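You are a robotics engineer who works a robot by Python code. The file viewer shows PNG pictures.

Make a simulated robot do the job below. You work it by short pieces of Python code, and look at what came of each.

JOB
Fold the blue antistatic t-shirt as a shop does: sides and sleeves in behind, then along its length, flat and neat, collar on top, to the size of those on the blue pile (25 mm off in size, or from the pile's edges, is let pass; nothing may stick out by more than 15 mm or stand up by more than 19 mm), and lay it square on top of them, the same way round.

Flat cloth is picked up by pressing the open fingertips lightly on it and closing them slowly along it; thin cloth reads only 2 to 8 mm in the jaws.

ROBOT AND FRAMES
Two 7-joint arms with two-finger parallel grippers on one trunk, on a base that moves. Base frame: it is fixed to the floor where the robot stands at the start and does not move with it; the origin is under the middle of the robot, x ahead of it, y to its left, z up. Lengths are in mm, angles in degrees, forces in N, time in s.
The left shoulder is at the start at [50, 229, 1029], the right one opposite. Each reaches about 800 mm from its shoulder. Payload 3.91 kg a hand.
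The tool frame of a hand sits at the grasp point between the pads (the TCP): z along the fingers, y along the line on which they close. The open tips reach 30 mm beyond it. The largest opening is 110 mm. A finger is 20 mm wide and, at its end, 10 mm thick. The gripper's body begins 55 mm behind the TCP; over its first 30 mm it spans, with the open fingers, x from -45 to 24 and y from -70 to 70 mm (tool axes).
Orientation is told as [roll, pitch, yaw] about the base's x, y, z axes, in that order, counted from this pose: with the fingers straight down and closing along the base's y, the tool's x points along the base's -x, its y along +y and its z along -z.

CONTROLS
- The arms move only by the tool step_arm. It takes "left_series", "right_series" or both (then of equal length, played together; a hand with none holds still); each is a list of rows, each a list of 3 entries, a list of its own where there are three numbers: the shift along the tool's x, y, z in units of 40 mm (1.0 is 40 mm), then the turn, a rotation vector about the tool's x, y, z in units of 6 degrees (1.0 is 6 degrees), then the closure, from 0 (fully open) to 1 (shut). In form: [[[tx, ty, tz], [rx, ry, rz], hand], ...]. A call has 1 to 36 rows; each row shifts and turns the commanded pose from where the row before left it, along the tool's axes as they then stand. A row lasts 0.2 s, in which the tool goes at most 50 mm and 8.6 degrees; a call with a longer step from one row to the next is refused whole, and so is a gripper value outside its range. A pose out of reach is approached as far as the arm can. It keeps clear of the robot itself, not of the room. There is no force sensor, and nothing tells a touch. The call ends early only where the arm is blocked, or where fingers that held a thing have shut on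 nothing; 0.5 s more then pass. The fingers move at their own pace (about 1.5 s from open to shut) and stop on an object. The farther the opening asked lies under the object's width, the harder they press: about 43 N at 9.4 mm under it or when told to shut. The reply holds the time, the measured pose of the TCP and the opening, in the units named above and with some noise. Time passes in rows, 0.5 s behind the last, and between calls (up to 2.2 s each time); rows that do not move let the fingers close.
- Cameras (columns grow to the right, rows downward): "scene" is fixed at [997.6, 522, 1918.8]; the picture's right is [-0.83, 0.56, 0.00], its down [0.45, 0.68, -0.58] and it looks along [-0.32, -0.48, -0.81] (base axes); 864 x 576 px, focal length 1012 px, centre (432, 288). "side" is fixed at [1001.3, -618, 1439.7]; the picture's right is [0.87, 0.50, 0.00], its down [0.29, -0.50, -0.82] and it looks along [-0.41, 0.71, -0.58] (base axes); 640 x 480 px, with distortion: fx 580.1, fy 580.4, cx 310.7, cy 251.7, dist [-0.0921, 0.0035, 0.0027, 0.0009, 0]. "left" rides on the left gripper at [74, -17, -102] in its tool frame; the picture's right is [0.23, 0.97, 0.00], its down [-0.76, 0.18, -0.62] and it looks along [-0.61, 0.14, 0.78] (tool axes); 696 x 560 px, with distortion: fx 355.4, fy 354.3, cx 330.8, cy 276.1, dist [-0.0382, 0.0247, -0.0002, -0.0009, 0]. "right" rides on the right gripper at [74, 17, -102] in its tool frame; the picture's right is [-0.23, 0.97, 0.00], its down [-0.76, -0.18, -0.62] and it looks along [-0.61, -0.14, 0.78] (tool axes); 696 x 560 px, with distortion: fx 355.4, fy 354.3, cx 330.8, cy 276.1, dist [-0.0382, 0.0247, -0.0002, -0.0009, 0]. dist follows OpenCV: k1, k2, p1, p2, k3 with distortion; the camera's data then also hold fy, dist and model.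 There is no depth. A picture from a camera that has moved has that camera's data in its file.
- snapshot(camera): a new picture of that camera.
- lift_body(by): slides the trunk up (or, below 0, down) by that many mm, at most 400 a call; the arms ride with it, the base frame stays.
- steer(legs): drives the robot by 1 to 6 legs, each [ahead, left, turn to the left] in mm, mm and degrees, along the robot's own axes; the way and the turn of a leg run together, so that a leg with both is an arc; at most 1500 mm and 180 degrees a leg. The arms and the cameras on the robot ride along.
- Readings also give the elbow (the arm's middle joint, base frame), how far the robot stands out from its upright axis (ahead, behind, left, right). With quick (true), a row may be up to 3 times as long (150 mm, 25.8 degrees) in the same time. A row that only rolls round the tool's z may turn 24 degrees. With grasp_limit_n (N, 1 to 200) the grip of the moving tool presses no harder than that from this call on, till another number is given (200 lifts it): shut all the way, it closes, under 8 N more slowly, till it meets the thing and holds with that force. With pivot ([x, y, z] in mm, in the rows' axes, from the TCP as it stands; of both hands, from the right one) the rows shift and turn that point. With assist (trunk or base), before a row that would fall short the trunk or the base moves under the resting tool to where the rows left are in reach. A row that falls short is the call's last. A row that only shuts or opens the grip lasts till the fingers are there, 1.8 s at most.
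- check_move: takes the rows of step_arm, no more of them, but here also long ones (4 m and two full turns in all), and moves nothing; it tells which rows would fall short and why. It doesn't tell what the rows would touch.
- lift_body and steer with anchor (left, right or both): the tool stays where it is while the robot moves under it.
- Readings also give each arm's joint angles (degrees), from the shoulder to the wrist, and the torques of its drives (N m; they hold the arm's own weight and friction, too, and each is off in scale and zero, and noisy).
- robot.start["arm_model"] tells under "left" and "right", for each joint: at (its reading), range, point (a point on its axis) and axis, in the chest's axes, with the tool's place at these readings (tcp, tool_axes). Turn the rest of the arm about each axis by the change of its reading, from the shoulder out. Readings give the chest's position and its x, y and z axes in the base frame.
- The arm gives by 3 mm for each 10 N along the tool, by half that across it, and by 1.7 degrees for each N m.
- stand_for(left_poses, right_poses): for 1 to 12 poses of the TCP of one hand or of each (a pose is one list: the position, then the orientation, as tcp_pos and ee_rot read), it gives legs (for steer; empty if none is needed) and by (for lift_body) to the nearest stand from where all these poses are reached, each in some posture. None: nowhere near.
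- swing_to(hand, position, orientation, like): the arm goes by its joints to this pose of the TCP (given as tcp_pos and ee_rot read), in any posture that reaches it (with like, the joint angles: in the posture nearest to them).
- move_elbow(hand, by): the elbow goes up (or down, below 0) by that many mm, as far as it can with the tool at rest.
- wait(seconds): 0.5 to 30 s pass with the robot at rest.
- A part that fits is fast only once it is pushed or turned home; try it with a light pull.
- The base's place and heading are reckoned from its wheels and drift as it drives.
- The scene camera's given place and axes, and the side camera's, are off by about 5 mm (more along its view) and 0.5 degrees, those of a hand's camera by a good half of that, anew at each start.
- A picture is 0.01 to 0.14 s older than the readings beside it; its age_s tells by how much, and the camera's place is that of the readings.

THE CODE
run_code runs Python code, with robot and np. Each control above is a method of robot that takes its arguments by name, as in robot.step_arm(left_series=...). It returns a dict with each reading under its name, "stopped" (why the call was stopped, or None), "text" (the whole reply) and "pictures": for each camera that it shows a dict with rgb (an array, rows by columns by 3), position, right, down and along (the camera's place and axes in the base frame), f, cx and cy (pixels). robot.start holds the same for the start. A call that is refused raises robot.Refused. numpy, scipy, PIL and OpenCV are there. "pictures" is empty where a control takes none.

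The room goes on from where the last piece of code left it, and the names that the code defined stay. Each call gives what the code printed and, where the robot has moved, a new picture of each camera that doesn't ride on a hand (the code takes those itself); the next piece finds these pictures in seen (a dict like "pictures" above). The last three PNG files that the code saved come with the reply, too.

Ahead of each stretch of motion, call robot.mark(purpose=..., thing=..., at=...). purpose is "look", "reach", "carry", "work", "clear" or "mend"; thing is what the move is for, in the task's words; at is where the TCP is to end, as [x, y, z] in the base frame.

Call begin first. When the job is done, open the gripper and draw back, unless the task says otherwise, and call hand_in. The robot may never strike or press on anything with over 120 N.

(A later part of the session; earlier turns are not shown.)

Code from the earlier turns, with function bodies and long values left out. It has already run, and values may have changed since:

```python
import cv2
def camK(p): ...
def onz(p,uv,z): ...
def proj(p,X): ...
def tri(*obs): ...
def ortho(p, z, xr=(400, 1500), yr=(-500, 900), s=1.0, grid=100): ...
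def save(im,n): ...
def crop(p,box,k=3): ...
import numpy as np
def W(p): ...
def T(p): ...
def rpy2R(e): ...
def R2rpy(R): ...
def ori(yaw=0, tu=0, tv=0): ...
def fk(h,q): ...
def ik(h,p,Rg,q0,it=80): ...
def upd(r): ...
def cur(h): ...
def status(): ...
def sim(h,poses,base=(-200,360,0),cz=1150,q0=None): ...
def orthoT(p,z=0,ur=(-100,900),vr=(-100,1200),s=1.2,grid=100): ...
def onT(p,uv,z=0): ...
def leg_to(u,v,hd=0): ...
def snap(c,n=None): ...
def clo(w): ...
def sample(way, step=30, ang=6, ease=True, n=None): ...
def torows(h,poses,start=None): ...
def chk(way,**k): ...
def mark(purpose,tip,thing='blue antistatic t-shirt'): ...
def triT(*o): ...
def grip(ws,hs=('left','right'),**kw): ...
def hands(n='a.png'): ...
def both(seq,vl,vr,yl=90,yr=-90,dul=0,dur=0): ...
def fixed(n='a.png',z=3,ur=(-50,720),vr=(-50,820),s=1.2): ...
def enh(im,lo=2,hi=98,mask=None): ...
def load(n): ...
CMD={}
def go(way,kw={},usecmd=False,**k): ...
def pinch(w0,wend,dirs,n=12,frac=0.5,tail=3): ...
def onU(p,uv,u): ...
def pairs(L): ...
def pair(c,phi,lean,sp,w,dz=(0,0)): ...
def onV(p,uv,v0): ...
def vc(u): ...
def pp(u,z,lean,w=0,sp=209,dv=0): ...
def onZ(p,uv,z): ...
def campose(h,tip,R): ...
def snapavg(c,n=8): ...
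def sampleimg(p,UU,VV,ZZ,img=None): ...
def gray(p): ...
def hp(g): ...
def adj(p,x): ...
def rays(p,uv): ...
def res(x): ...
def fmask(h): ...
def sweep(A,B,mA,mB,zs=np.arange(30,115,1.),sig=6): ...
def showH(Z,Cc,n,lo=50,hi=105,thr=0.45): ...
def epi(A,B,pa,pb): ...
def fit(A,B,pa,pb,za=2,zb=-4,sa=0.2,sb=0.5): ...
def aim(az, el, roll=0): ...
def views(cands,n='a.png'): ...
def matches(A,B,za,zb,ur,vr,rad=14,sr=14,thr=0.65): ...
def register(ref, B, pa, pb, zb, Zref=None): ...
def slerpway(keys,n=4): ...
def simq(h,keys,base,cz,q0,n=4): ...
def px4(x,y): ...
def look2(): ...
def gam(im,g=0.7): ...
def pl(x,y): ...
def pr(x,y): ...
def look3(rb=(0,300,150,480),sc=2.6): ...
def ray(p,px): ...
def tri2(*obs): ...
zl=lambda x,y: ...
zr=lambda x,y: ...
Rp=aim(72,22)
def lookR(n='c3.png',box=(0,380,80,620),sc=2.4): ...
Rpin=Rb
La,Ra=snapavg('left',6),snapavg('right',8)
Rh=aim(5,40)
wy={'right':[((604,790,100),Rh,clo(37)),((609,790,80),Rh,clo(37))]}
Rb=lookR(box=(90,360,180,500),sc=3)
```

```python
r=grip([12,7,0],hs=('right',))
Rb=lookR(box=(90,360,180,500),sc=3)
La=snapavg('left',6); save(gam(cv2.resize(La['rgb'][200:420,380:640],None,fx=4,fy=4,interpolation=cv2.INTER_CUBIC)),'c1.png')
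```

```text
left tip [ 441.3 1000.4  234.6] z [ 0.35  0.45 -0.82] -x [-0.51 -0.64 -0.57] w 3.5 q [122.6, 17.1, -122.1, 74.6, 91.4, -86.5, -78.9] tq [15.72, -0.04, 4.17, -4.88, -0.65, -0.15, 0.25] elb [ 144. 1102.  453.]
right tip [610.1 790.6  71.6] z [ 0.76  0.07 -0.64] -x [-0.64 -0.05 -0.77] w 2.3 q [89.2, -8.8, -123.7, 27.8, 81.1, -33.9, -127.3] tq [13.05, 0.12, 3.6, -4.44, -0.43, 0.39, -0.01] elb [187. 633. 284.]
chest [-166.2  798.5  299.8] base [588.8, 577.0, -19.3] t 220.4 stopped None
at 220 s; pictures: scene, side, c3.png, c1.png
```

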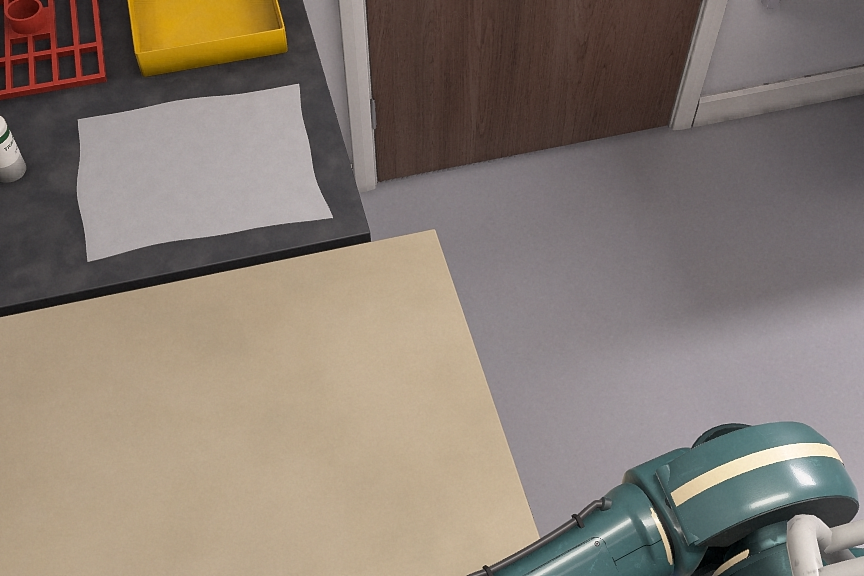

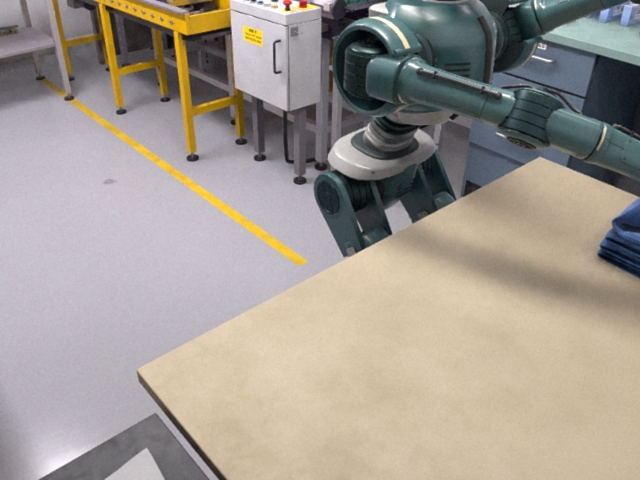

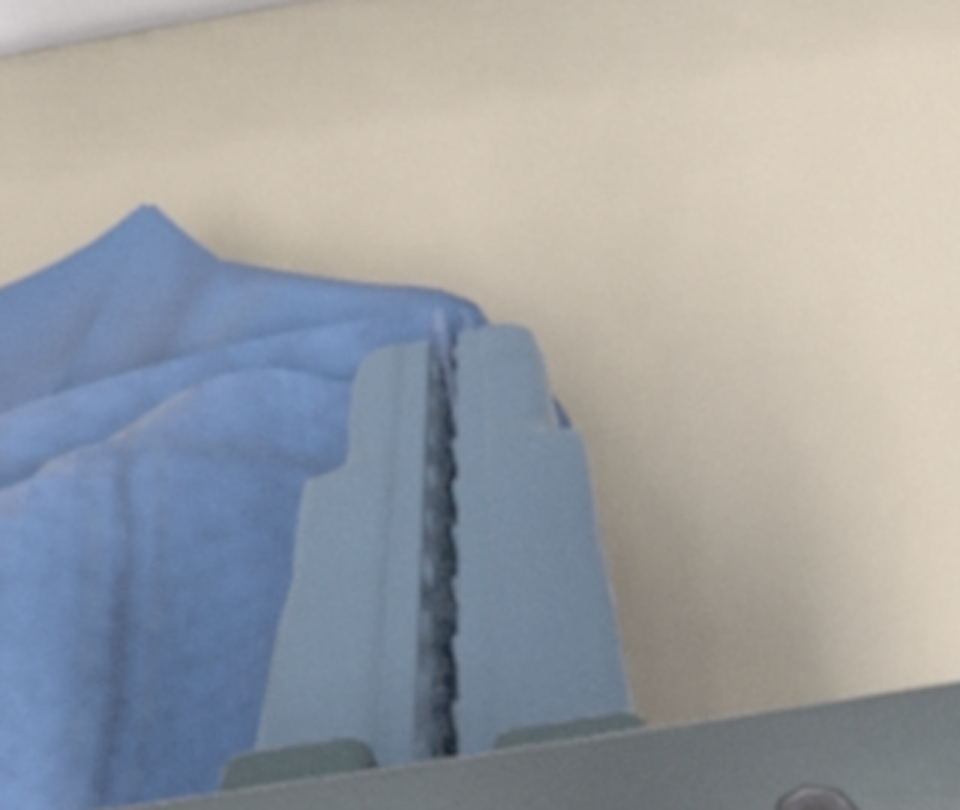

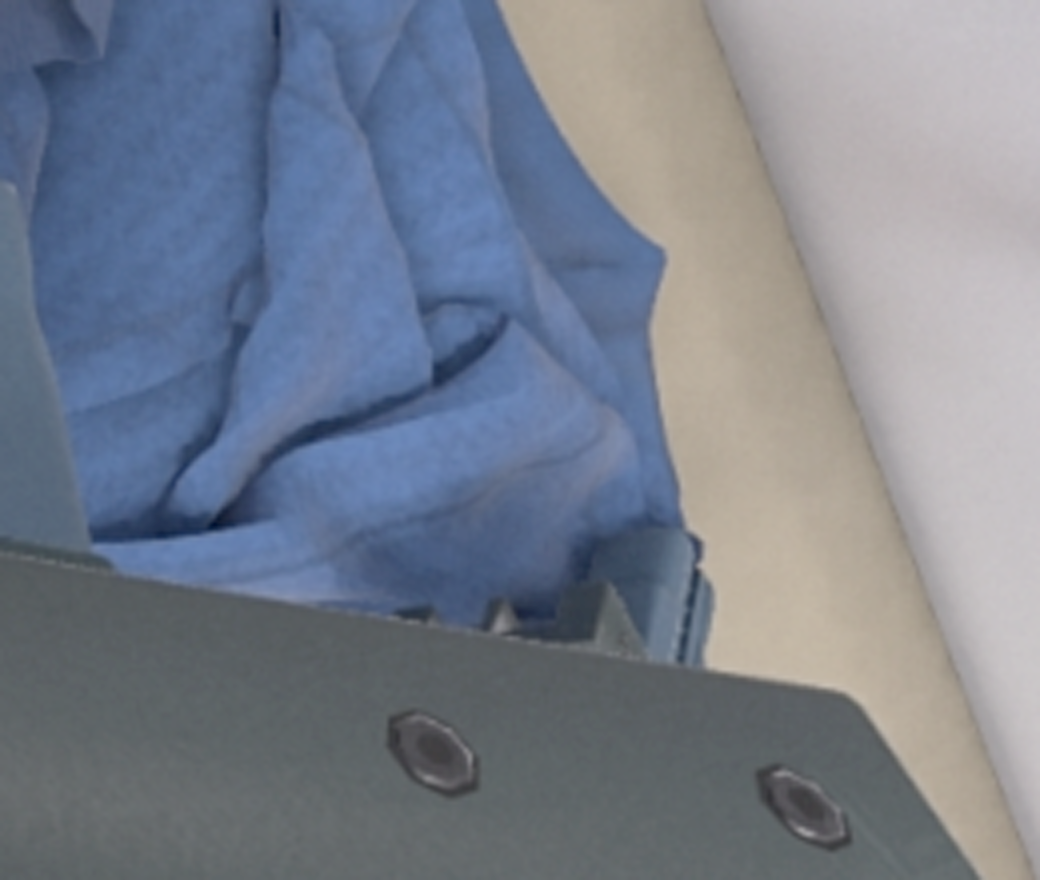

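```python
mark('mend',(608,815,102))
r=go({'right':[((610,797,86),Rh,1.0),((607,815,102),Rh,1.0)]},usecmd=True,step=12)
def lookRL():
    Rb=lookR(box=(90,360,140,500),sc=3)
    La=snapavg('left',8); save(gam(cv2.resize(La['rgb'][180:420,380:640],None,fx=4,fy=4,interpolation=cv2.INTER_CUBIC)),'c1.png'); return La,Rb
La,Rb=lookRL()
```

```text
left tip [ 441.4 1000.4  234.6] z [ 0.35  0.45 -0.82] -x [-0.51 -0.64 -0.57] w 3.5 q [122.6, 17.1, -122.1, 74.6, 91.4, -86.5, -78.9] tq [15.7, 0.0, 4.39, -5.02, -0.65, -0.15, 0.24] elb [ 144. 1102.  453.]
right tip [606.8 815.3 102.2] z [ 0.76  0.07 -0.64] -x [-0.64 -0.05 -0.77] w 2.3 q [91.1, -11.9, -121.0, 25.4, 82.3, -37.8, -129.6] tq [12.7, 0.27, 3.83, -4.22, -0.47, 0.47, -0.07] elb [183. 650. 295.]
chest [-166.1  798.5  299.8] base [588.8, 577.0, -19.3] t 221.7 stopped None
at 222 s; pictures: scene, side, c3.png, c1.png
```

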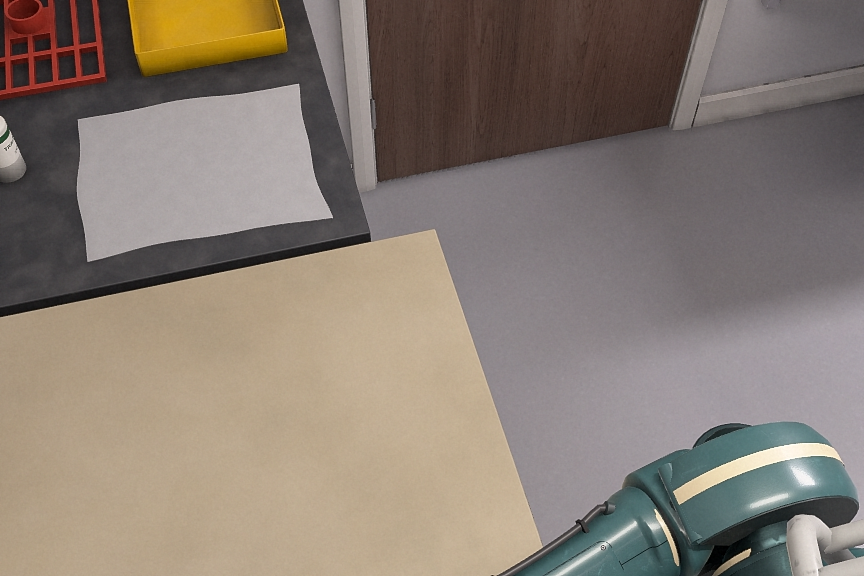

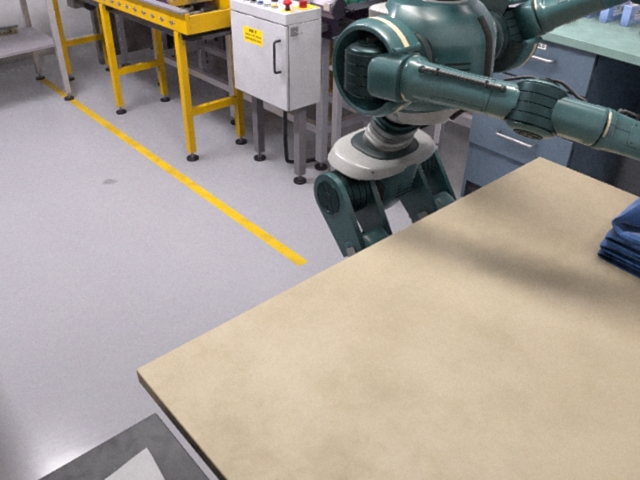

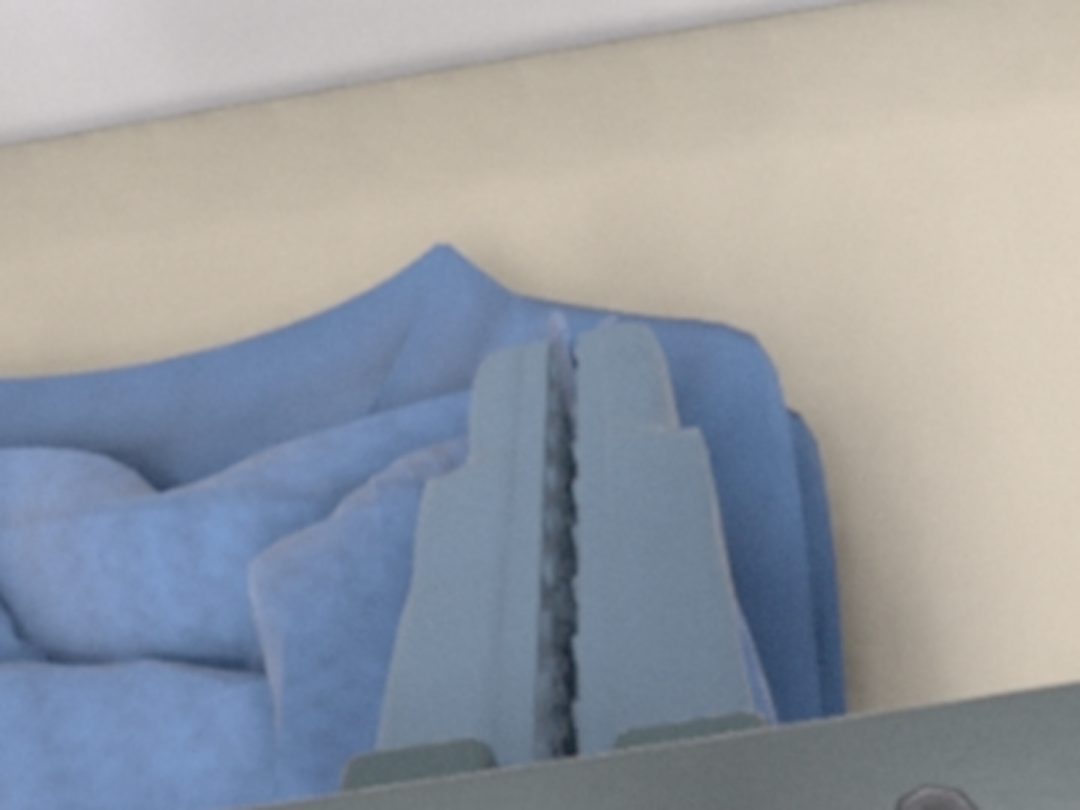

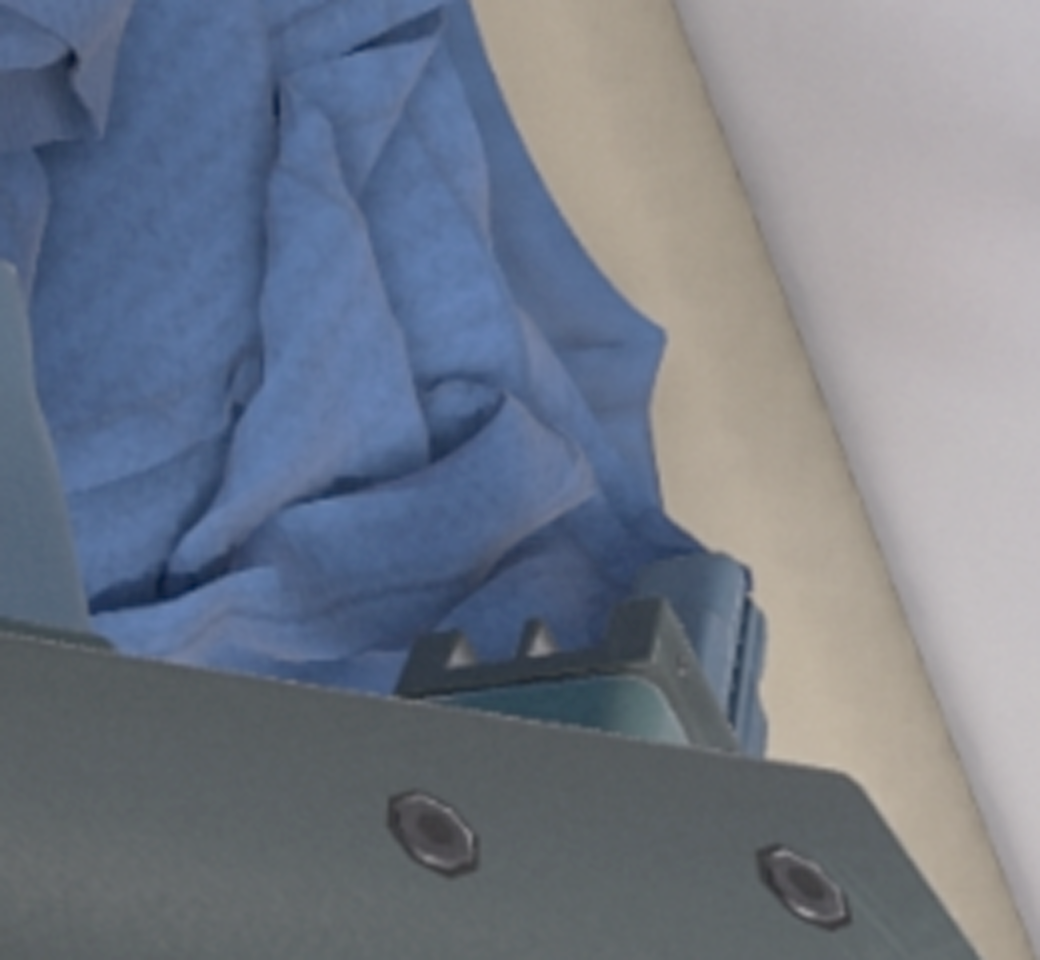

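```python
r=grip([12],hs=('right',))
r=go({'right':[((608,814,94),Rh,clo(28))]},usecmd=True,step=4)
La,Rb=lookRL()
```

```text
left tip [ 441.4 1000.4  234.6] z [ 0.35  0.45 -0.82] -x [-0.51 -0.64 -0.57] w 3.5 q [122.6, 17.1, -122.1, 74.6, 91.4, -86.5, -78.9] tq [15.88, -0.24, 4.2, -4.83, -0.62, -0.18, 0.22] elb [ 144. 1102.  453.]
right tip [606.9 815.3 102.1] z [ 0.76  0.07 -0.64] -x [-0.64 -0.05 -0.77] w 12.3 q [91.1, -11.9, -121.0, 25.3, 82.3, -37.7, -129.6] tq [12.91, 0.53, 3.84, -3.95, -0.51, 0.49, -0.03] elb [183. 650. 295.]
chest [-166.1  798.4  299.8] base [588.8, 577.0, -19.3] t 227.0 stopped None
left tip [ 441.3 1000.4  234.6] z [ 0.35  0.45 -0.82] -x [-0.51 -0.64 -0.57] w 3.5 q [122.6, 17.1, -122.1, 74.6, 91.4, -86.5, -78.9] tq [15.79, -0.15, 4.36, -5.08, -0.67, -0.15, 0.21] elb [ 144. 1102.  453.]
right tip [607.4 814.5  93.9] z [ 0.76  0.07 -0.64] -x [-0.64 -0.05 -0.77] w 28.3 q [89.9, -12.3, -120.9, 24.0, 82.0, -37.1, -130.1] tq [12.95, 0.26, 3.23, -4.23, -0.6, 0.52, 0.04] elb [183. 652. 289.]
chest [-166.2  798.4  299.8] base [588.8, 577.0, -19.3] t 228.2 stopped None
at 228 s; pictures: scene, side, c3.png, c1.png
```

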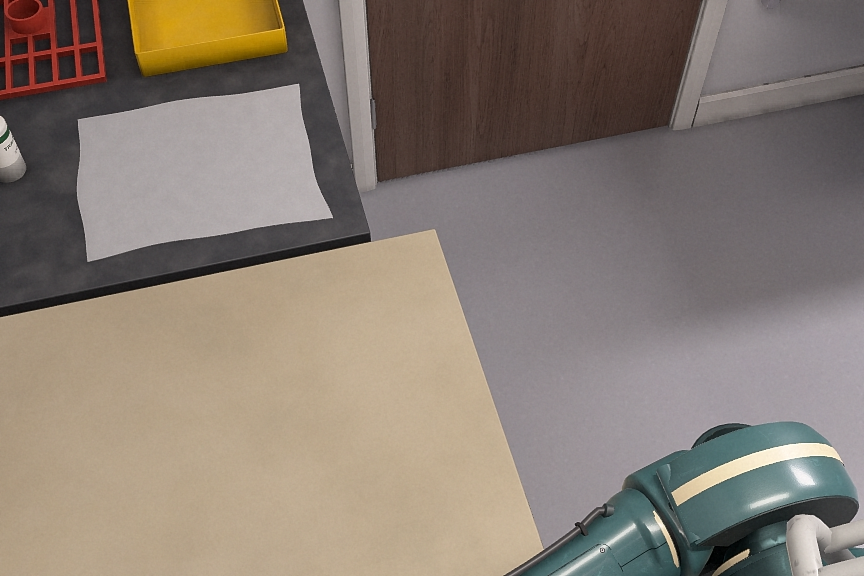

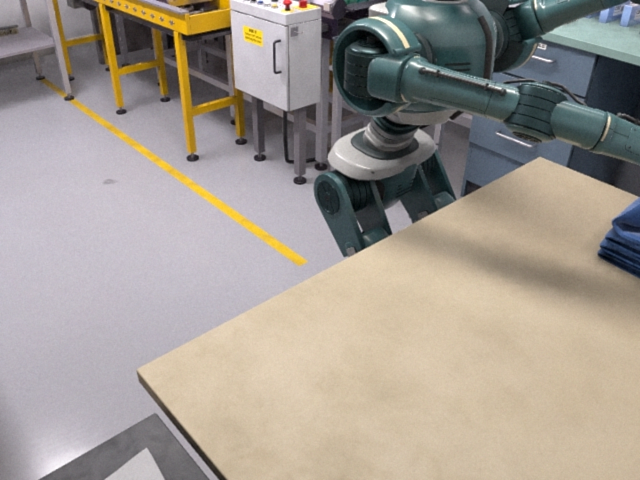

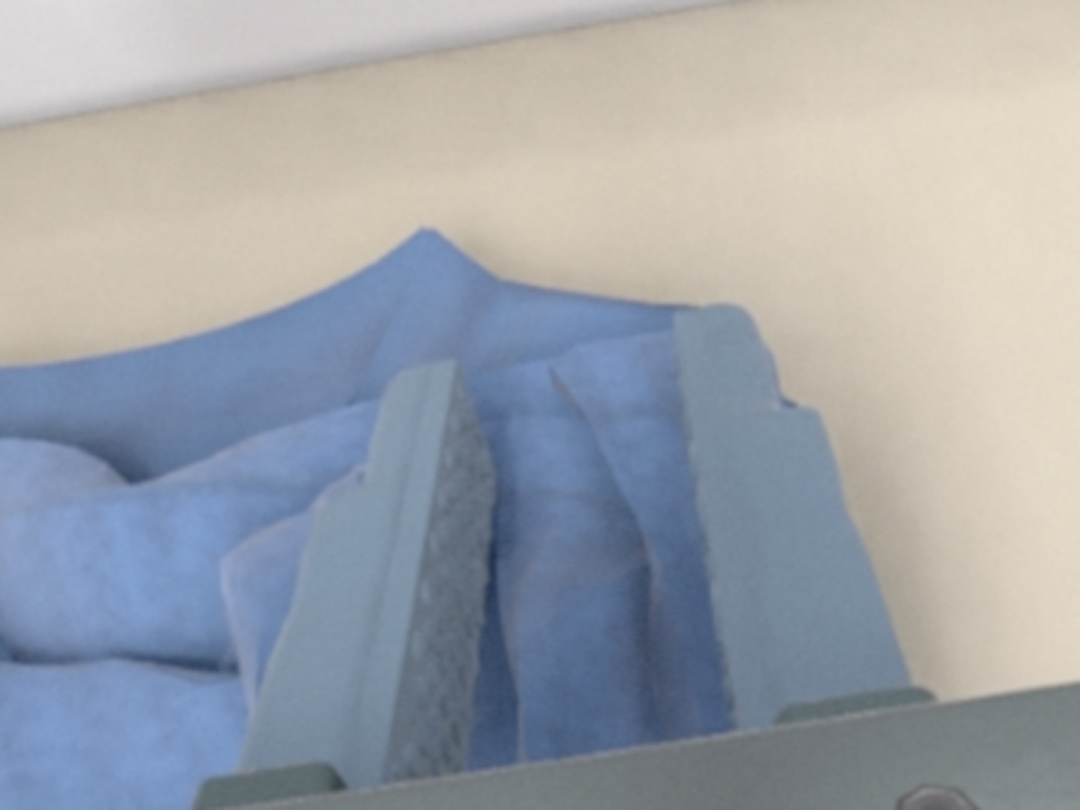

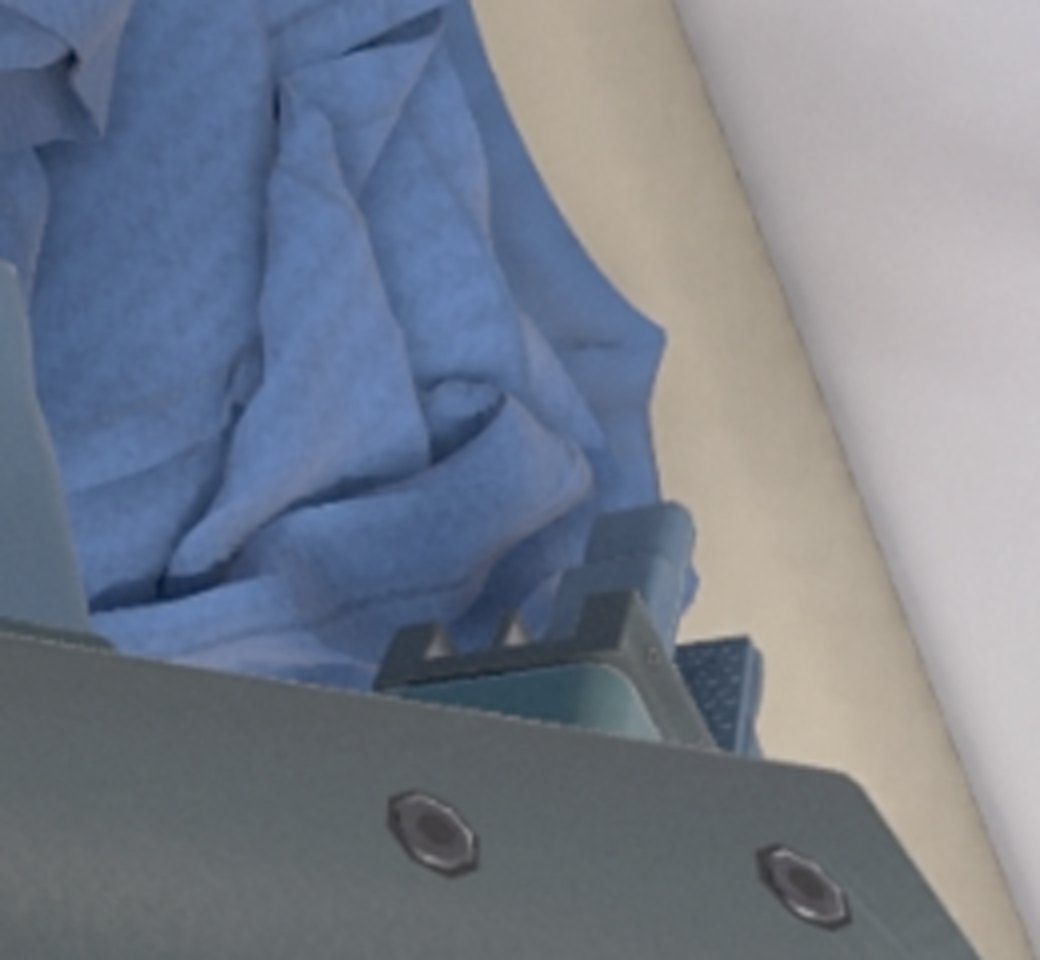

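```python
r=go({'right':[((608,799,92),Rh,clo(60))]},usecmd=True,step=6)
Rb=snapavg('right',16)
def enh(im,lo=1,hi=99.5):
    g=cv2.cvtColor(im,cv2.COLOR_RGB2LAB); l=cv2.createCLAHE(3.0,(4,4)).apply(g[...,0]); g[...,0]=l; return cv2.cvtColor(g,cv2.COLOR_LAB2RGB)
save(enh(cv2.resize(Rb['rgb'][130:360,160:460],None,fx=4.5,fy=4.5,interpolation=cv2.INTER_CUBIC)),'c3.png')
save(gam(orthoT(Rb,68,(540,660),(750,890),s=0.15,grid=10),0.7),'c2.png')
```

```text
left tip [ 441.4 1000.4  234.6] z [ 0.35  0.45 -0.82] -x [-0.51 -0.64 -0.57] w 3.5 q [122.6, 17.1, -122.1, 74.6, 91.4, -86.5, -78.9] tq [15.56, -0.23, 4.42, -4.84, -0.63, -0.15, 0.24] elb [ 144. 1102.  453.]
right tip [607.6 799.8  92. ] z [ 0.76  0.07 -0.64] -x [-0.64 -0.05 -0.77] w 59.9 q [91.4, -8.8, -121.9, 29.7, 79.9, -36.4, -126.5] tq [13.23, 0.61, 4.91, -3.88, -0.44, 0.51, -0.09] elb [187. 633. 297.]
chest [-166.1  798.4  299.8] base [588.8, 577.0, -19.3] t 229.5 stopped None
at 230 s; pictures: scene, side, c3.png, c2.png
```

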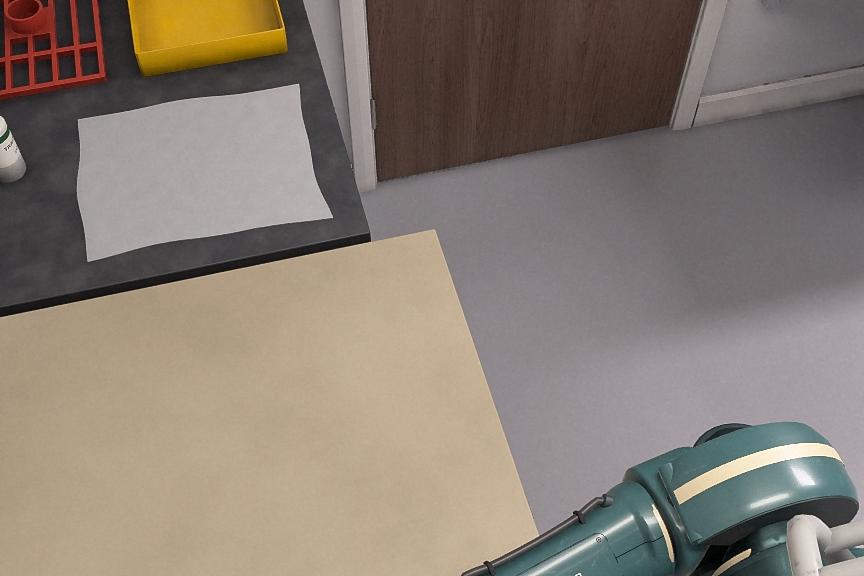

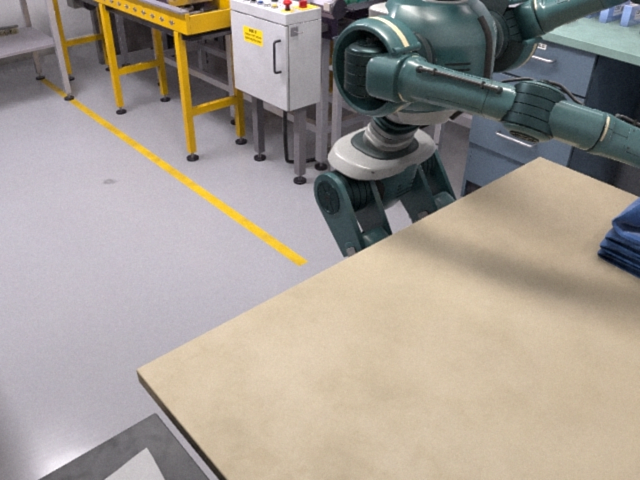

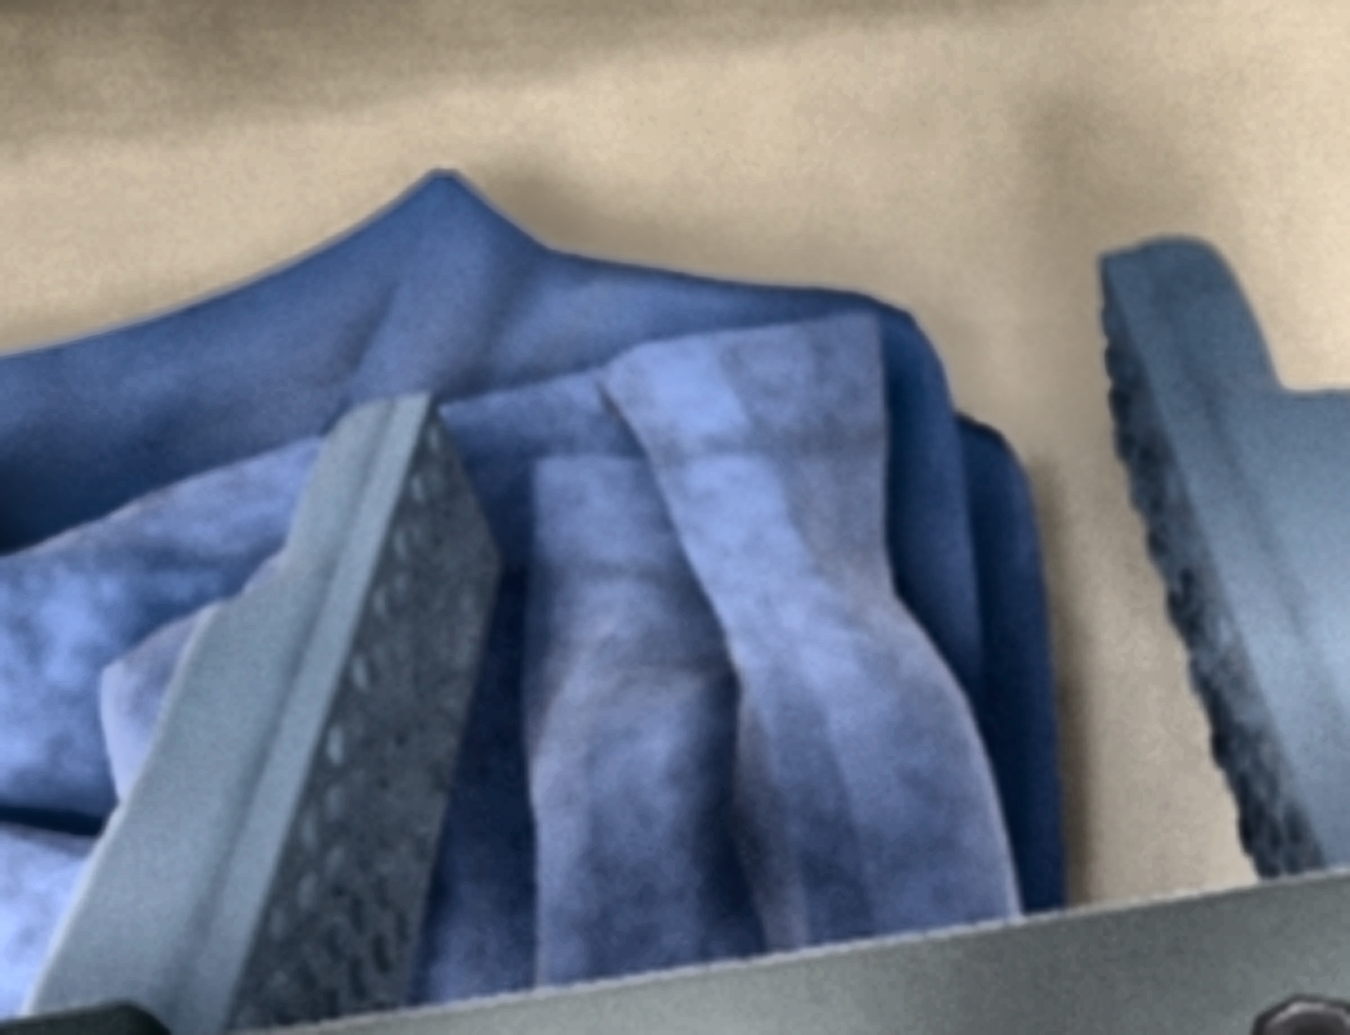

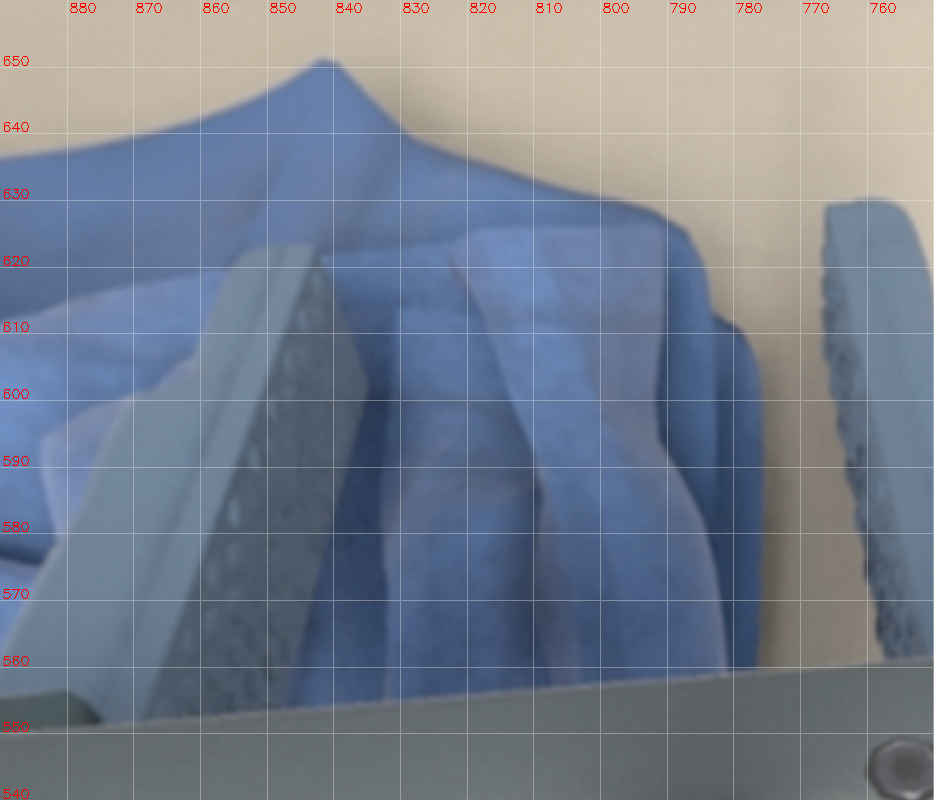

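```python
La=snapavg('left',12)
save(gam(orthoT(Ra,78,(520,660),(790,930),s=0.15,grid=10),0.7),'c2.png')
save(gam(orthoT(La,78,(520,660),(790,930),s=0.15,grid=10),0.7),'c1.png')
save(gam(orthoT(Rpin,78,(520,660),(790,930),s=0.15,grid=10),0.7),'c3.png')
for az,el in ((5,40),(15,38),(20,35),(25,35)):
    print(az,el,end=' '); chk({'right':[((598,830,115),aim(az,el),clo(36)),((600,853,80),aim(az,el),clo(36))]})
print(T(La['position']),T(Ra['position']),T(Rpin['position']),T(Rb['position']))
```

```text
5 40 5 rows: right hand would fall short: row 5 (row 5: joint 2 at its end (1 is at the shoulder); short by 10.0 mm and 0.0 degrees; the last pose is in reach with the trunk moved by -50.0 mm; with assist the robot looks for a place from which the rows are in reach)
15 38 5 rows: every row is in reach
20 35 6 rows: every row is in reach
25 35 7 rows: every row is in reach
[418.38093036 998.57433229 384.2       ] [518.48594228 757.77417326 264.1       ] [464.70804249 701.90121473 188.7       ] [554.3459722  777.07050073 233.3       ]
at 230 s; pictures: scene, side, c2.png, c1.png, c3.png
```

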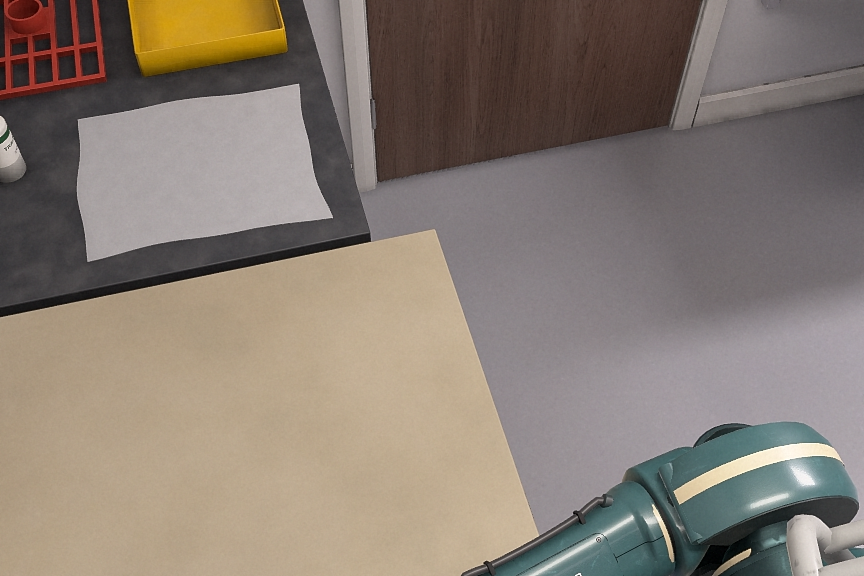

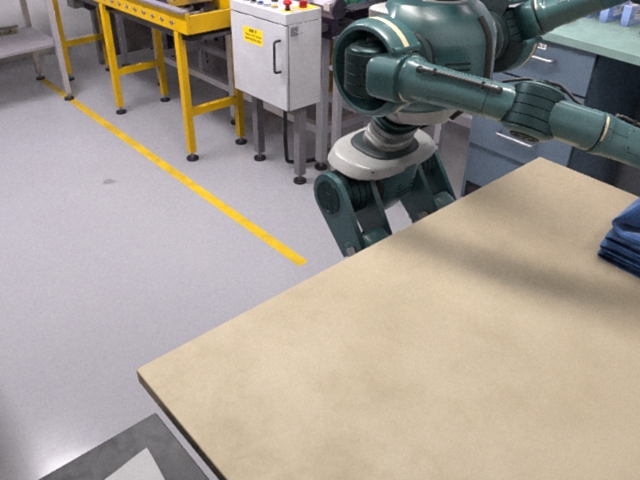

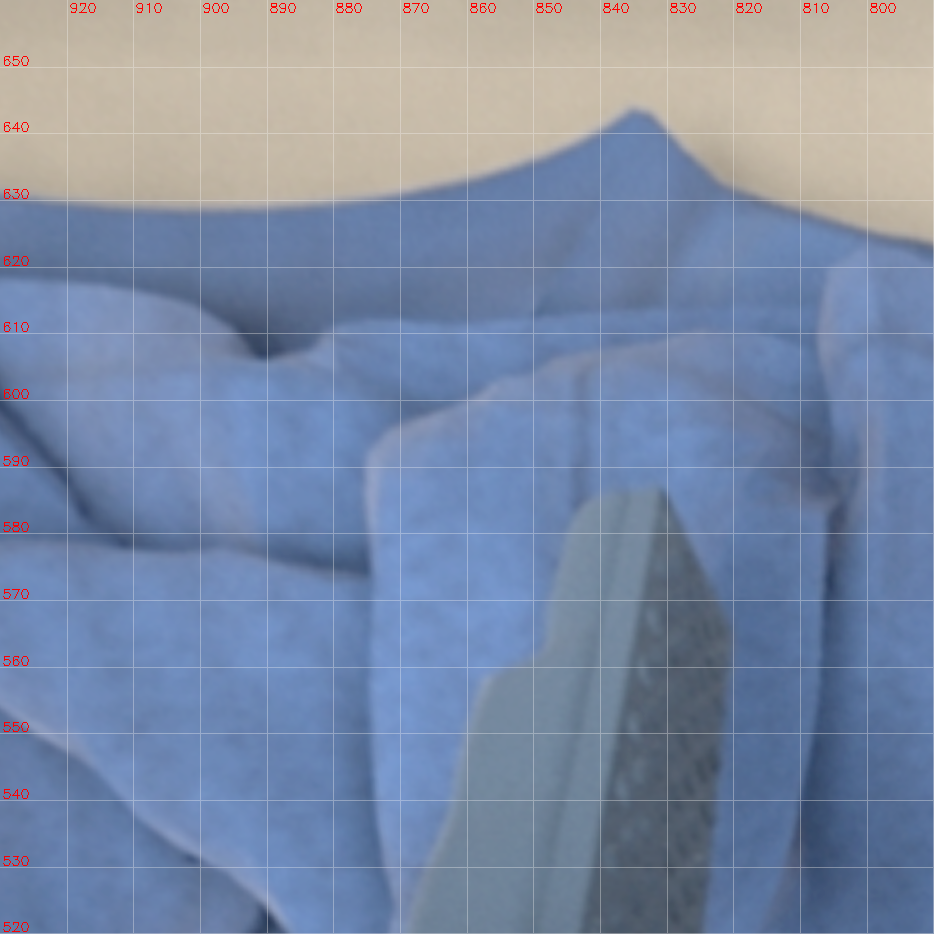

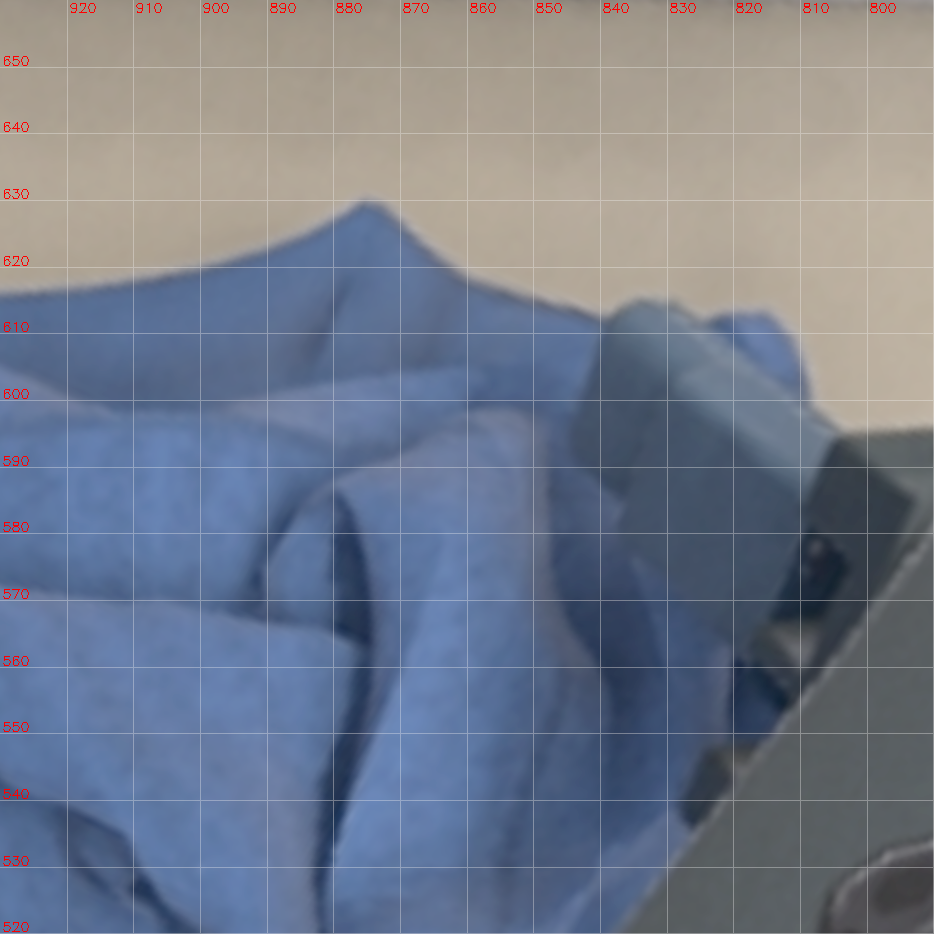

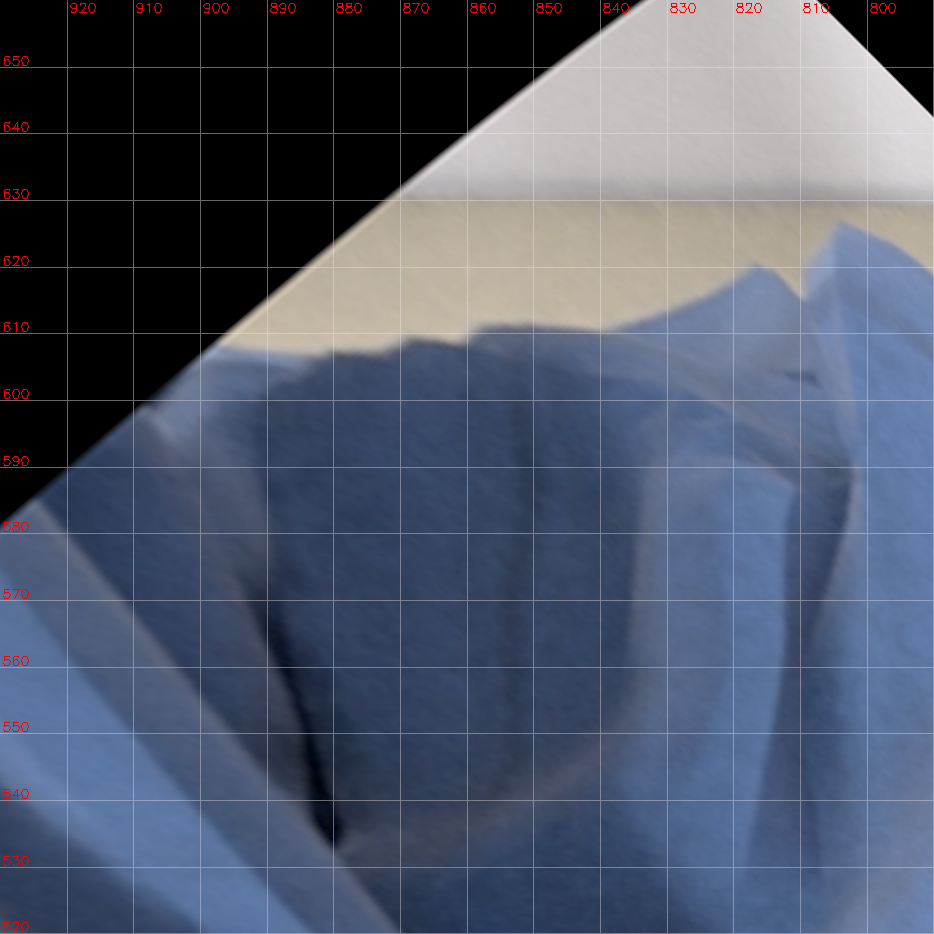

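```python
mark('mend',(596,852,83))
Rh=aim(14,38)
r=go({'right':[((601,812,108),aim(9,39),clo(52)),((594,851,106),Rh,clo(42))]},usecmd=True,step=15)
Rc=snapavg('right',12)
save(enh(cv2.resize(Rc['rgb'][130:360,160:460],None,fx=4.2,fy=4.2,interpolation=cv2.INTER_CUBIC)),'c3.png')
save(gam(orthoT(Rc,85,(520,660),(790,930),s=0.15,grid=10),0.7),'c2.png')
print(T(Rc['position']))
```

```text
left tip [ 441.4 1000.3  234.6] z [ 0.35  0.45 -0.82] -x [-0.51 -0.64 -0.57] w 3.5 q [122.6, 17.1, -122.1, 74.6, 91.4, -86.5, -78.9] tq [15.93, -0.16, 4.29, -4.86, -0.64, -0.15, 0.28] elb [ 144. 1102.  453.]
right tip [593.3 851.6 106.3] z [ 0.76  0.19 -0.62] -x [-0.6  -0.15 -0.79] w 41.9 q [92.6, -9.5, -119.1, 33.7, 78.9, -33.0, -130.7] tq [12.66, 0.39, 4.2, -3.27, -0.61, 0.65, 0.03] elb [187. 637. 304.]
chest [-166.2  798.4  299.8] base [588.8, 577.0, -19.3] t 231.1 stopped None
[540.02819763 819.94580051 245.8       ]
at 231 s; pictures: scene, side, c3.png, c2.png
```

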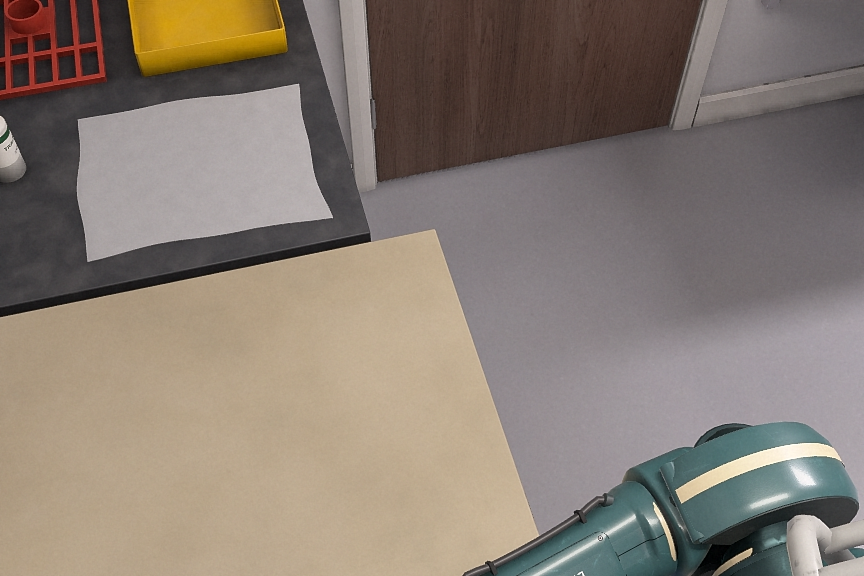

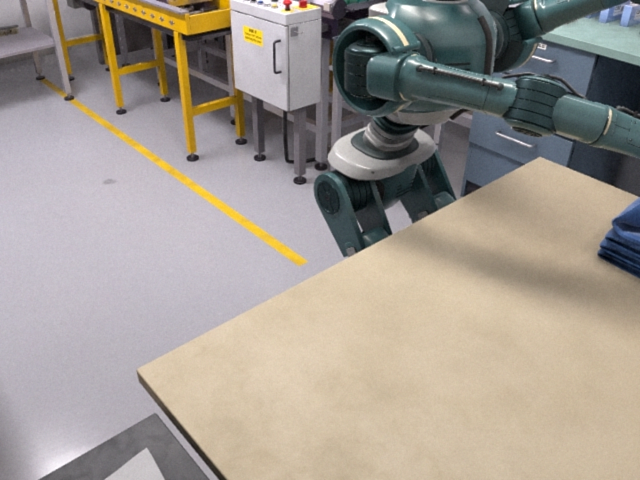

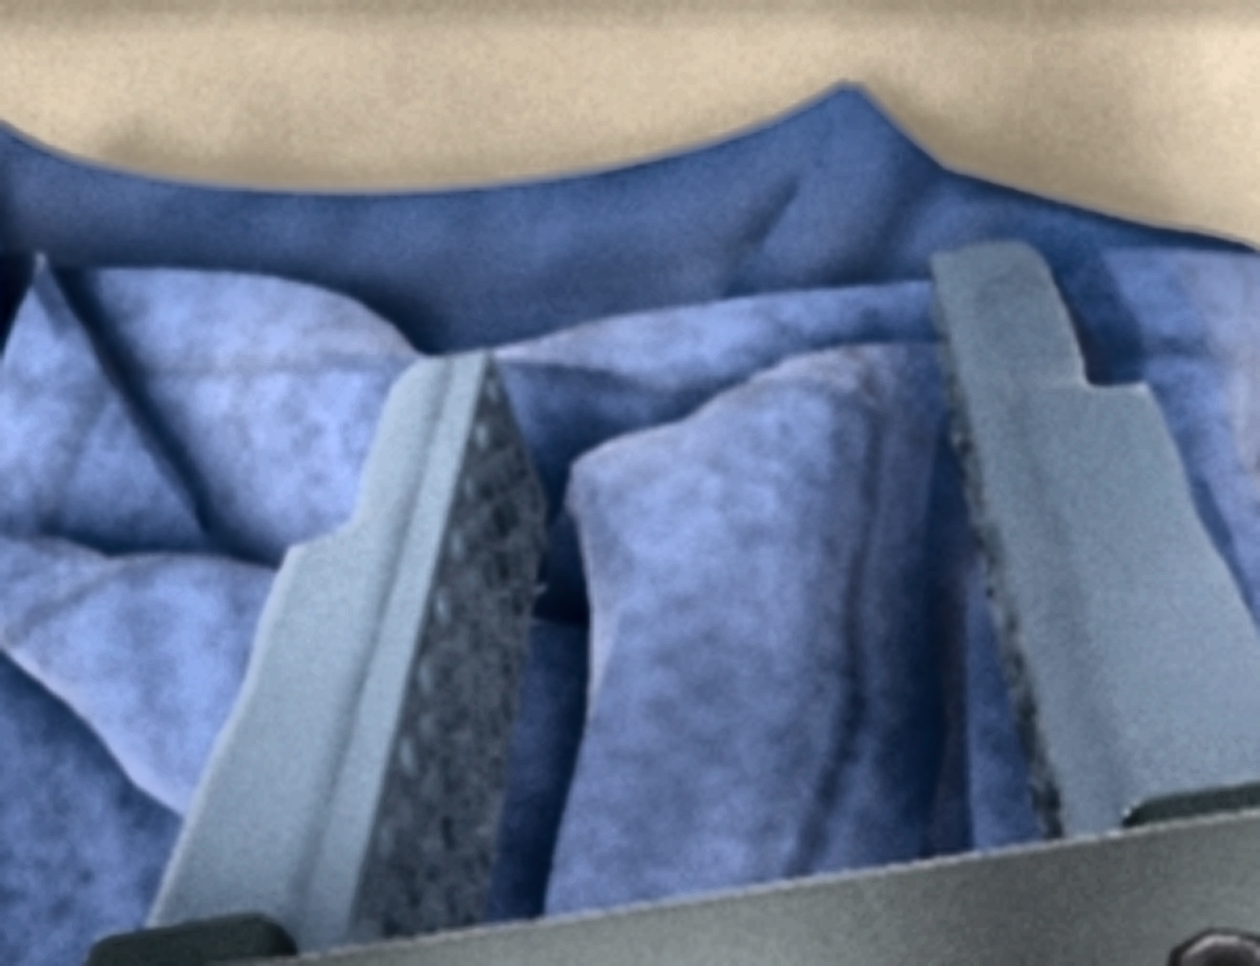

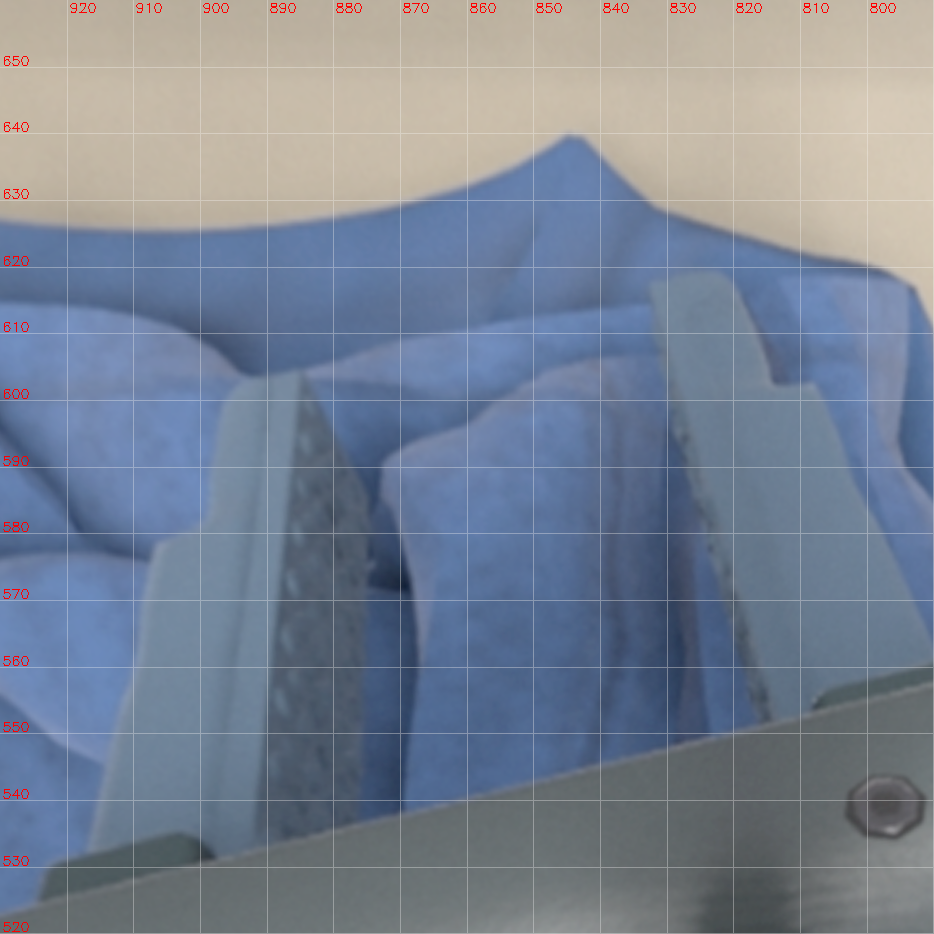

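```python
Rh=aim(12,38)
r=go({'right':[((596,846,97),Rh,clo(39)),((596,845,80),Rh,clo(39))]},usecmd=True,step=10)
r=grip([33,27,21,15,9,0],hs=('right',))
La,Rb=lookRL()
```

```text
left tip [ 441.5 1000.3  234.5] z [ 0.35  0.45 -0.82] -x [-0.51 -0.64 -0.57] w 3.5 q [122.6, 17.1, -122.1, 74.6, 91.4, -86.5, -78.9] tq [15.8, -0.14, 4.37, -4.84, -0.64, -0.17, 0.25] elb [ 144. 1102.  453.]
right tip [594.8 845.9  79.5] z [ 0.77  0.17 -0.62] -x [-0.6  -0.13 -0.79] w 38.9 q [89.4, -10.7, -120.3, 30.8, 76.2, -31.9, -127.8] tq [12.95, 0.08, 4.33, -3.79, -0.54, 0.49, 0.02] elb [184. 644. 286.]
chest [-166.1  798.4  299.8] base [588.8, 577.0, -19.3] t 232.3 stopped None
left tip [ 441.3 1000.4  234.6] z [ 0.35  0.45 -0.82] -x [-0.51 -0.64 -0.57] w 3.5 q [122.6, 17.1, -122.1, 74.6, 91.4, -86.5, -78.9] tq [15.88, -0.11, 4.23, -4.98, -0.67, -0.13, 0.25] elb [ 144. 1102.  453.]
right tip [594.8 846.2  79.9] z [ 0.77  0.17 -0.62] -x [-0.6  -0.13 -0.79] w 2.3 q [89.4, -10.7, -120.3, 30.8, 76.2, -31.9, -127.8] tq [13.02, 0.42, 4.47, -3.94, -0.43, 0.45, -0.05] elb [185. 644. 287.]
chest [-166.2  798.4  299.8] base [588.8, 577.0, -19.3] t 240.6 stopped None
at 241 s; pictures: scene, side, c3.png, c1.png
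```

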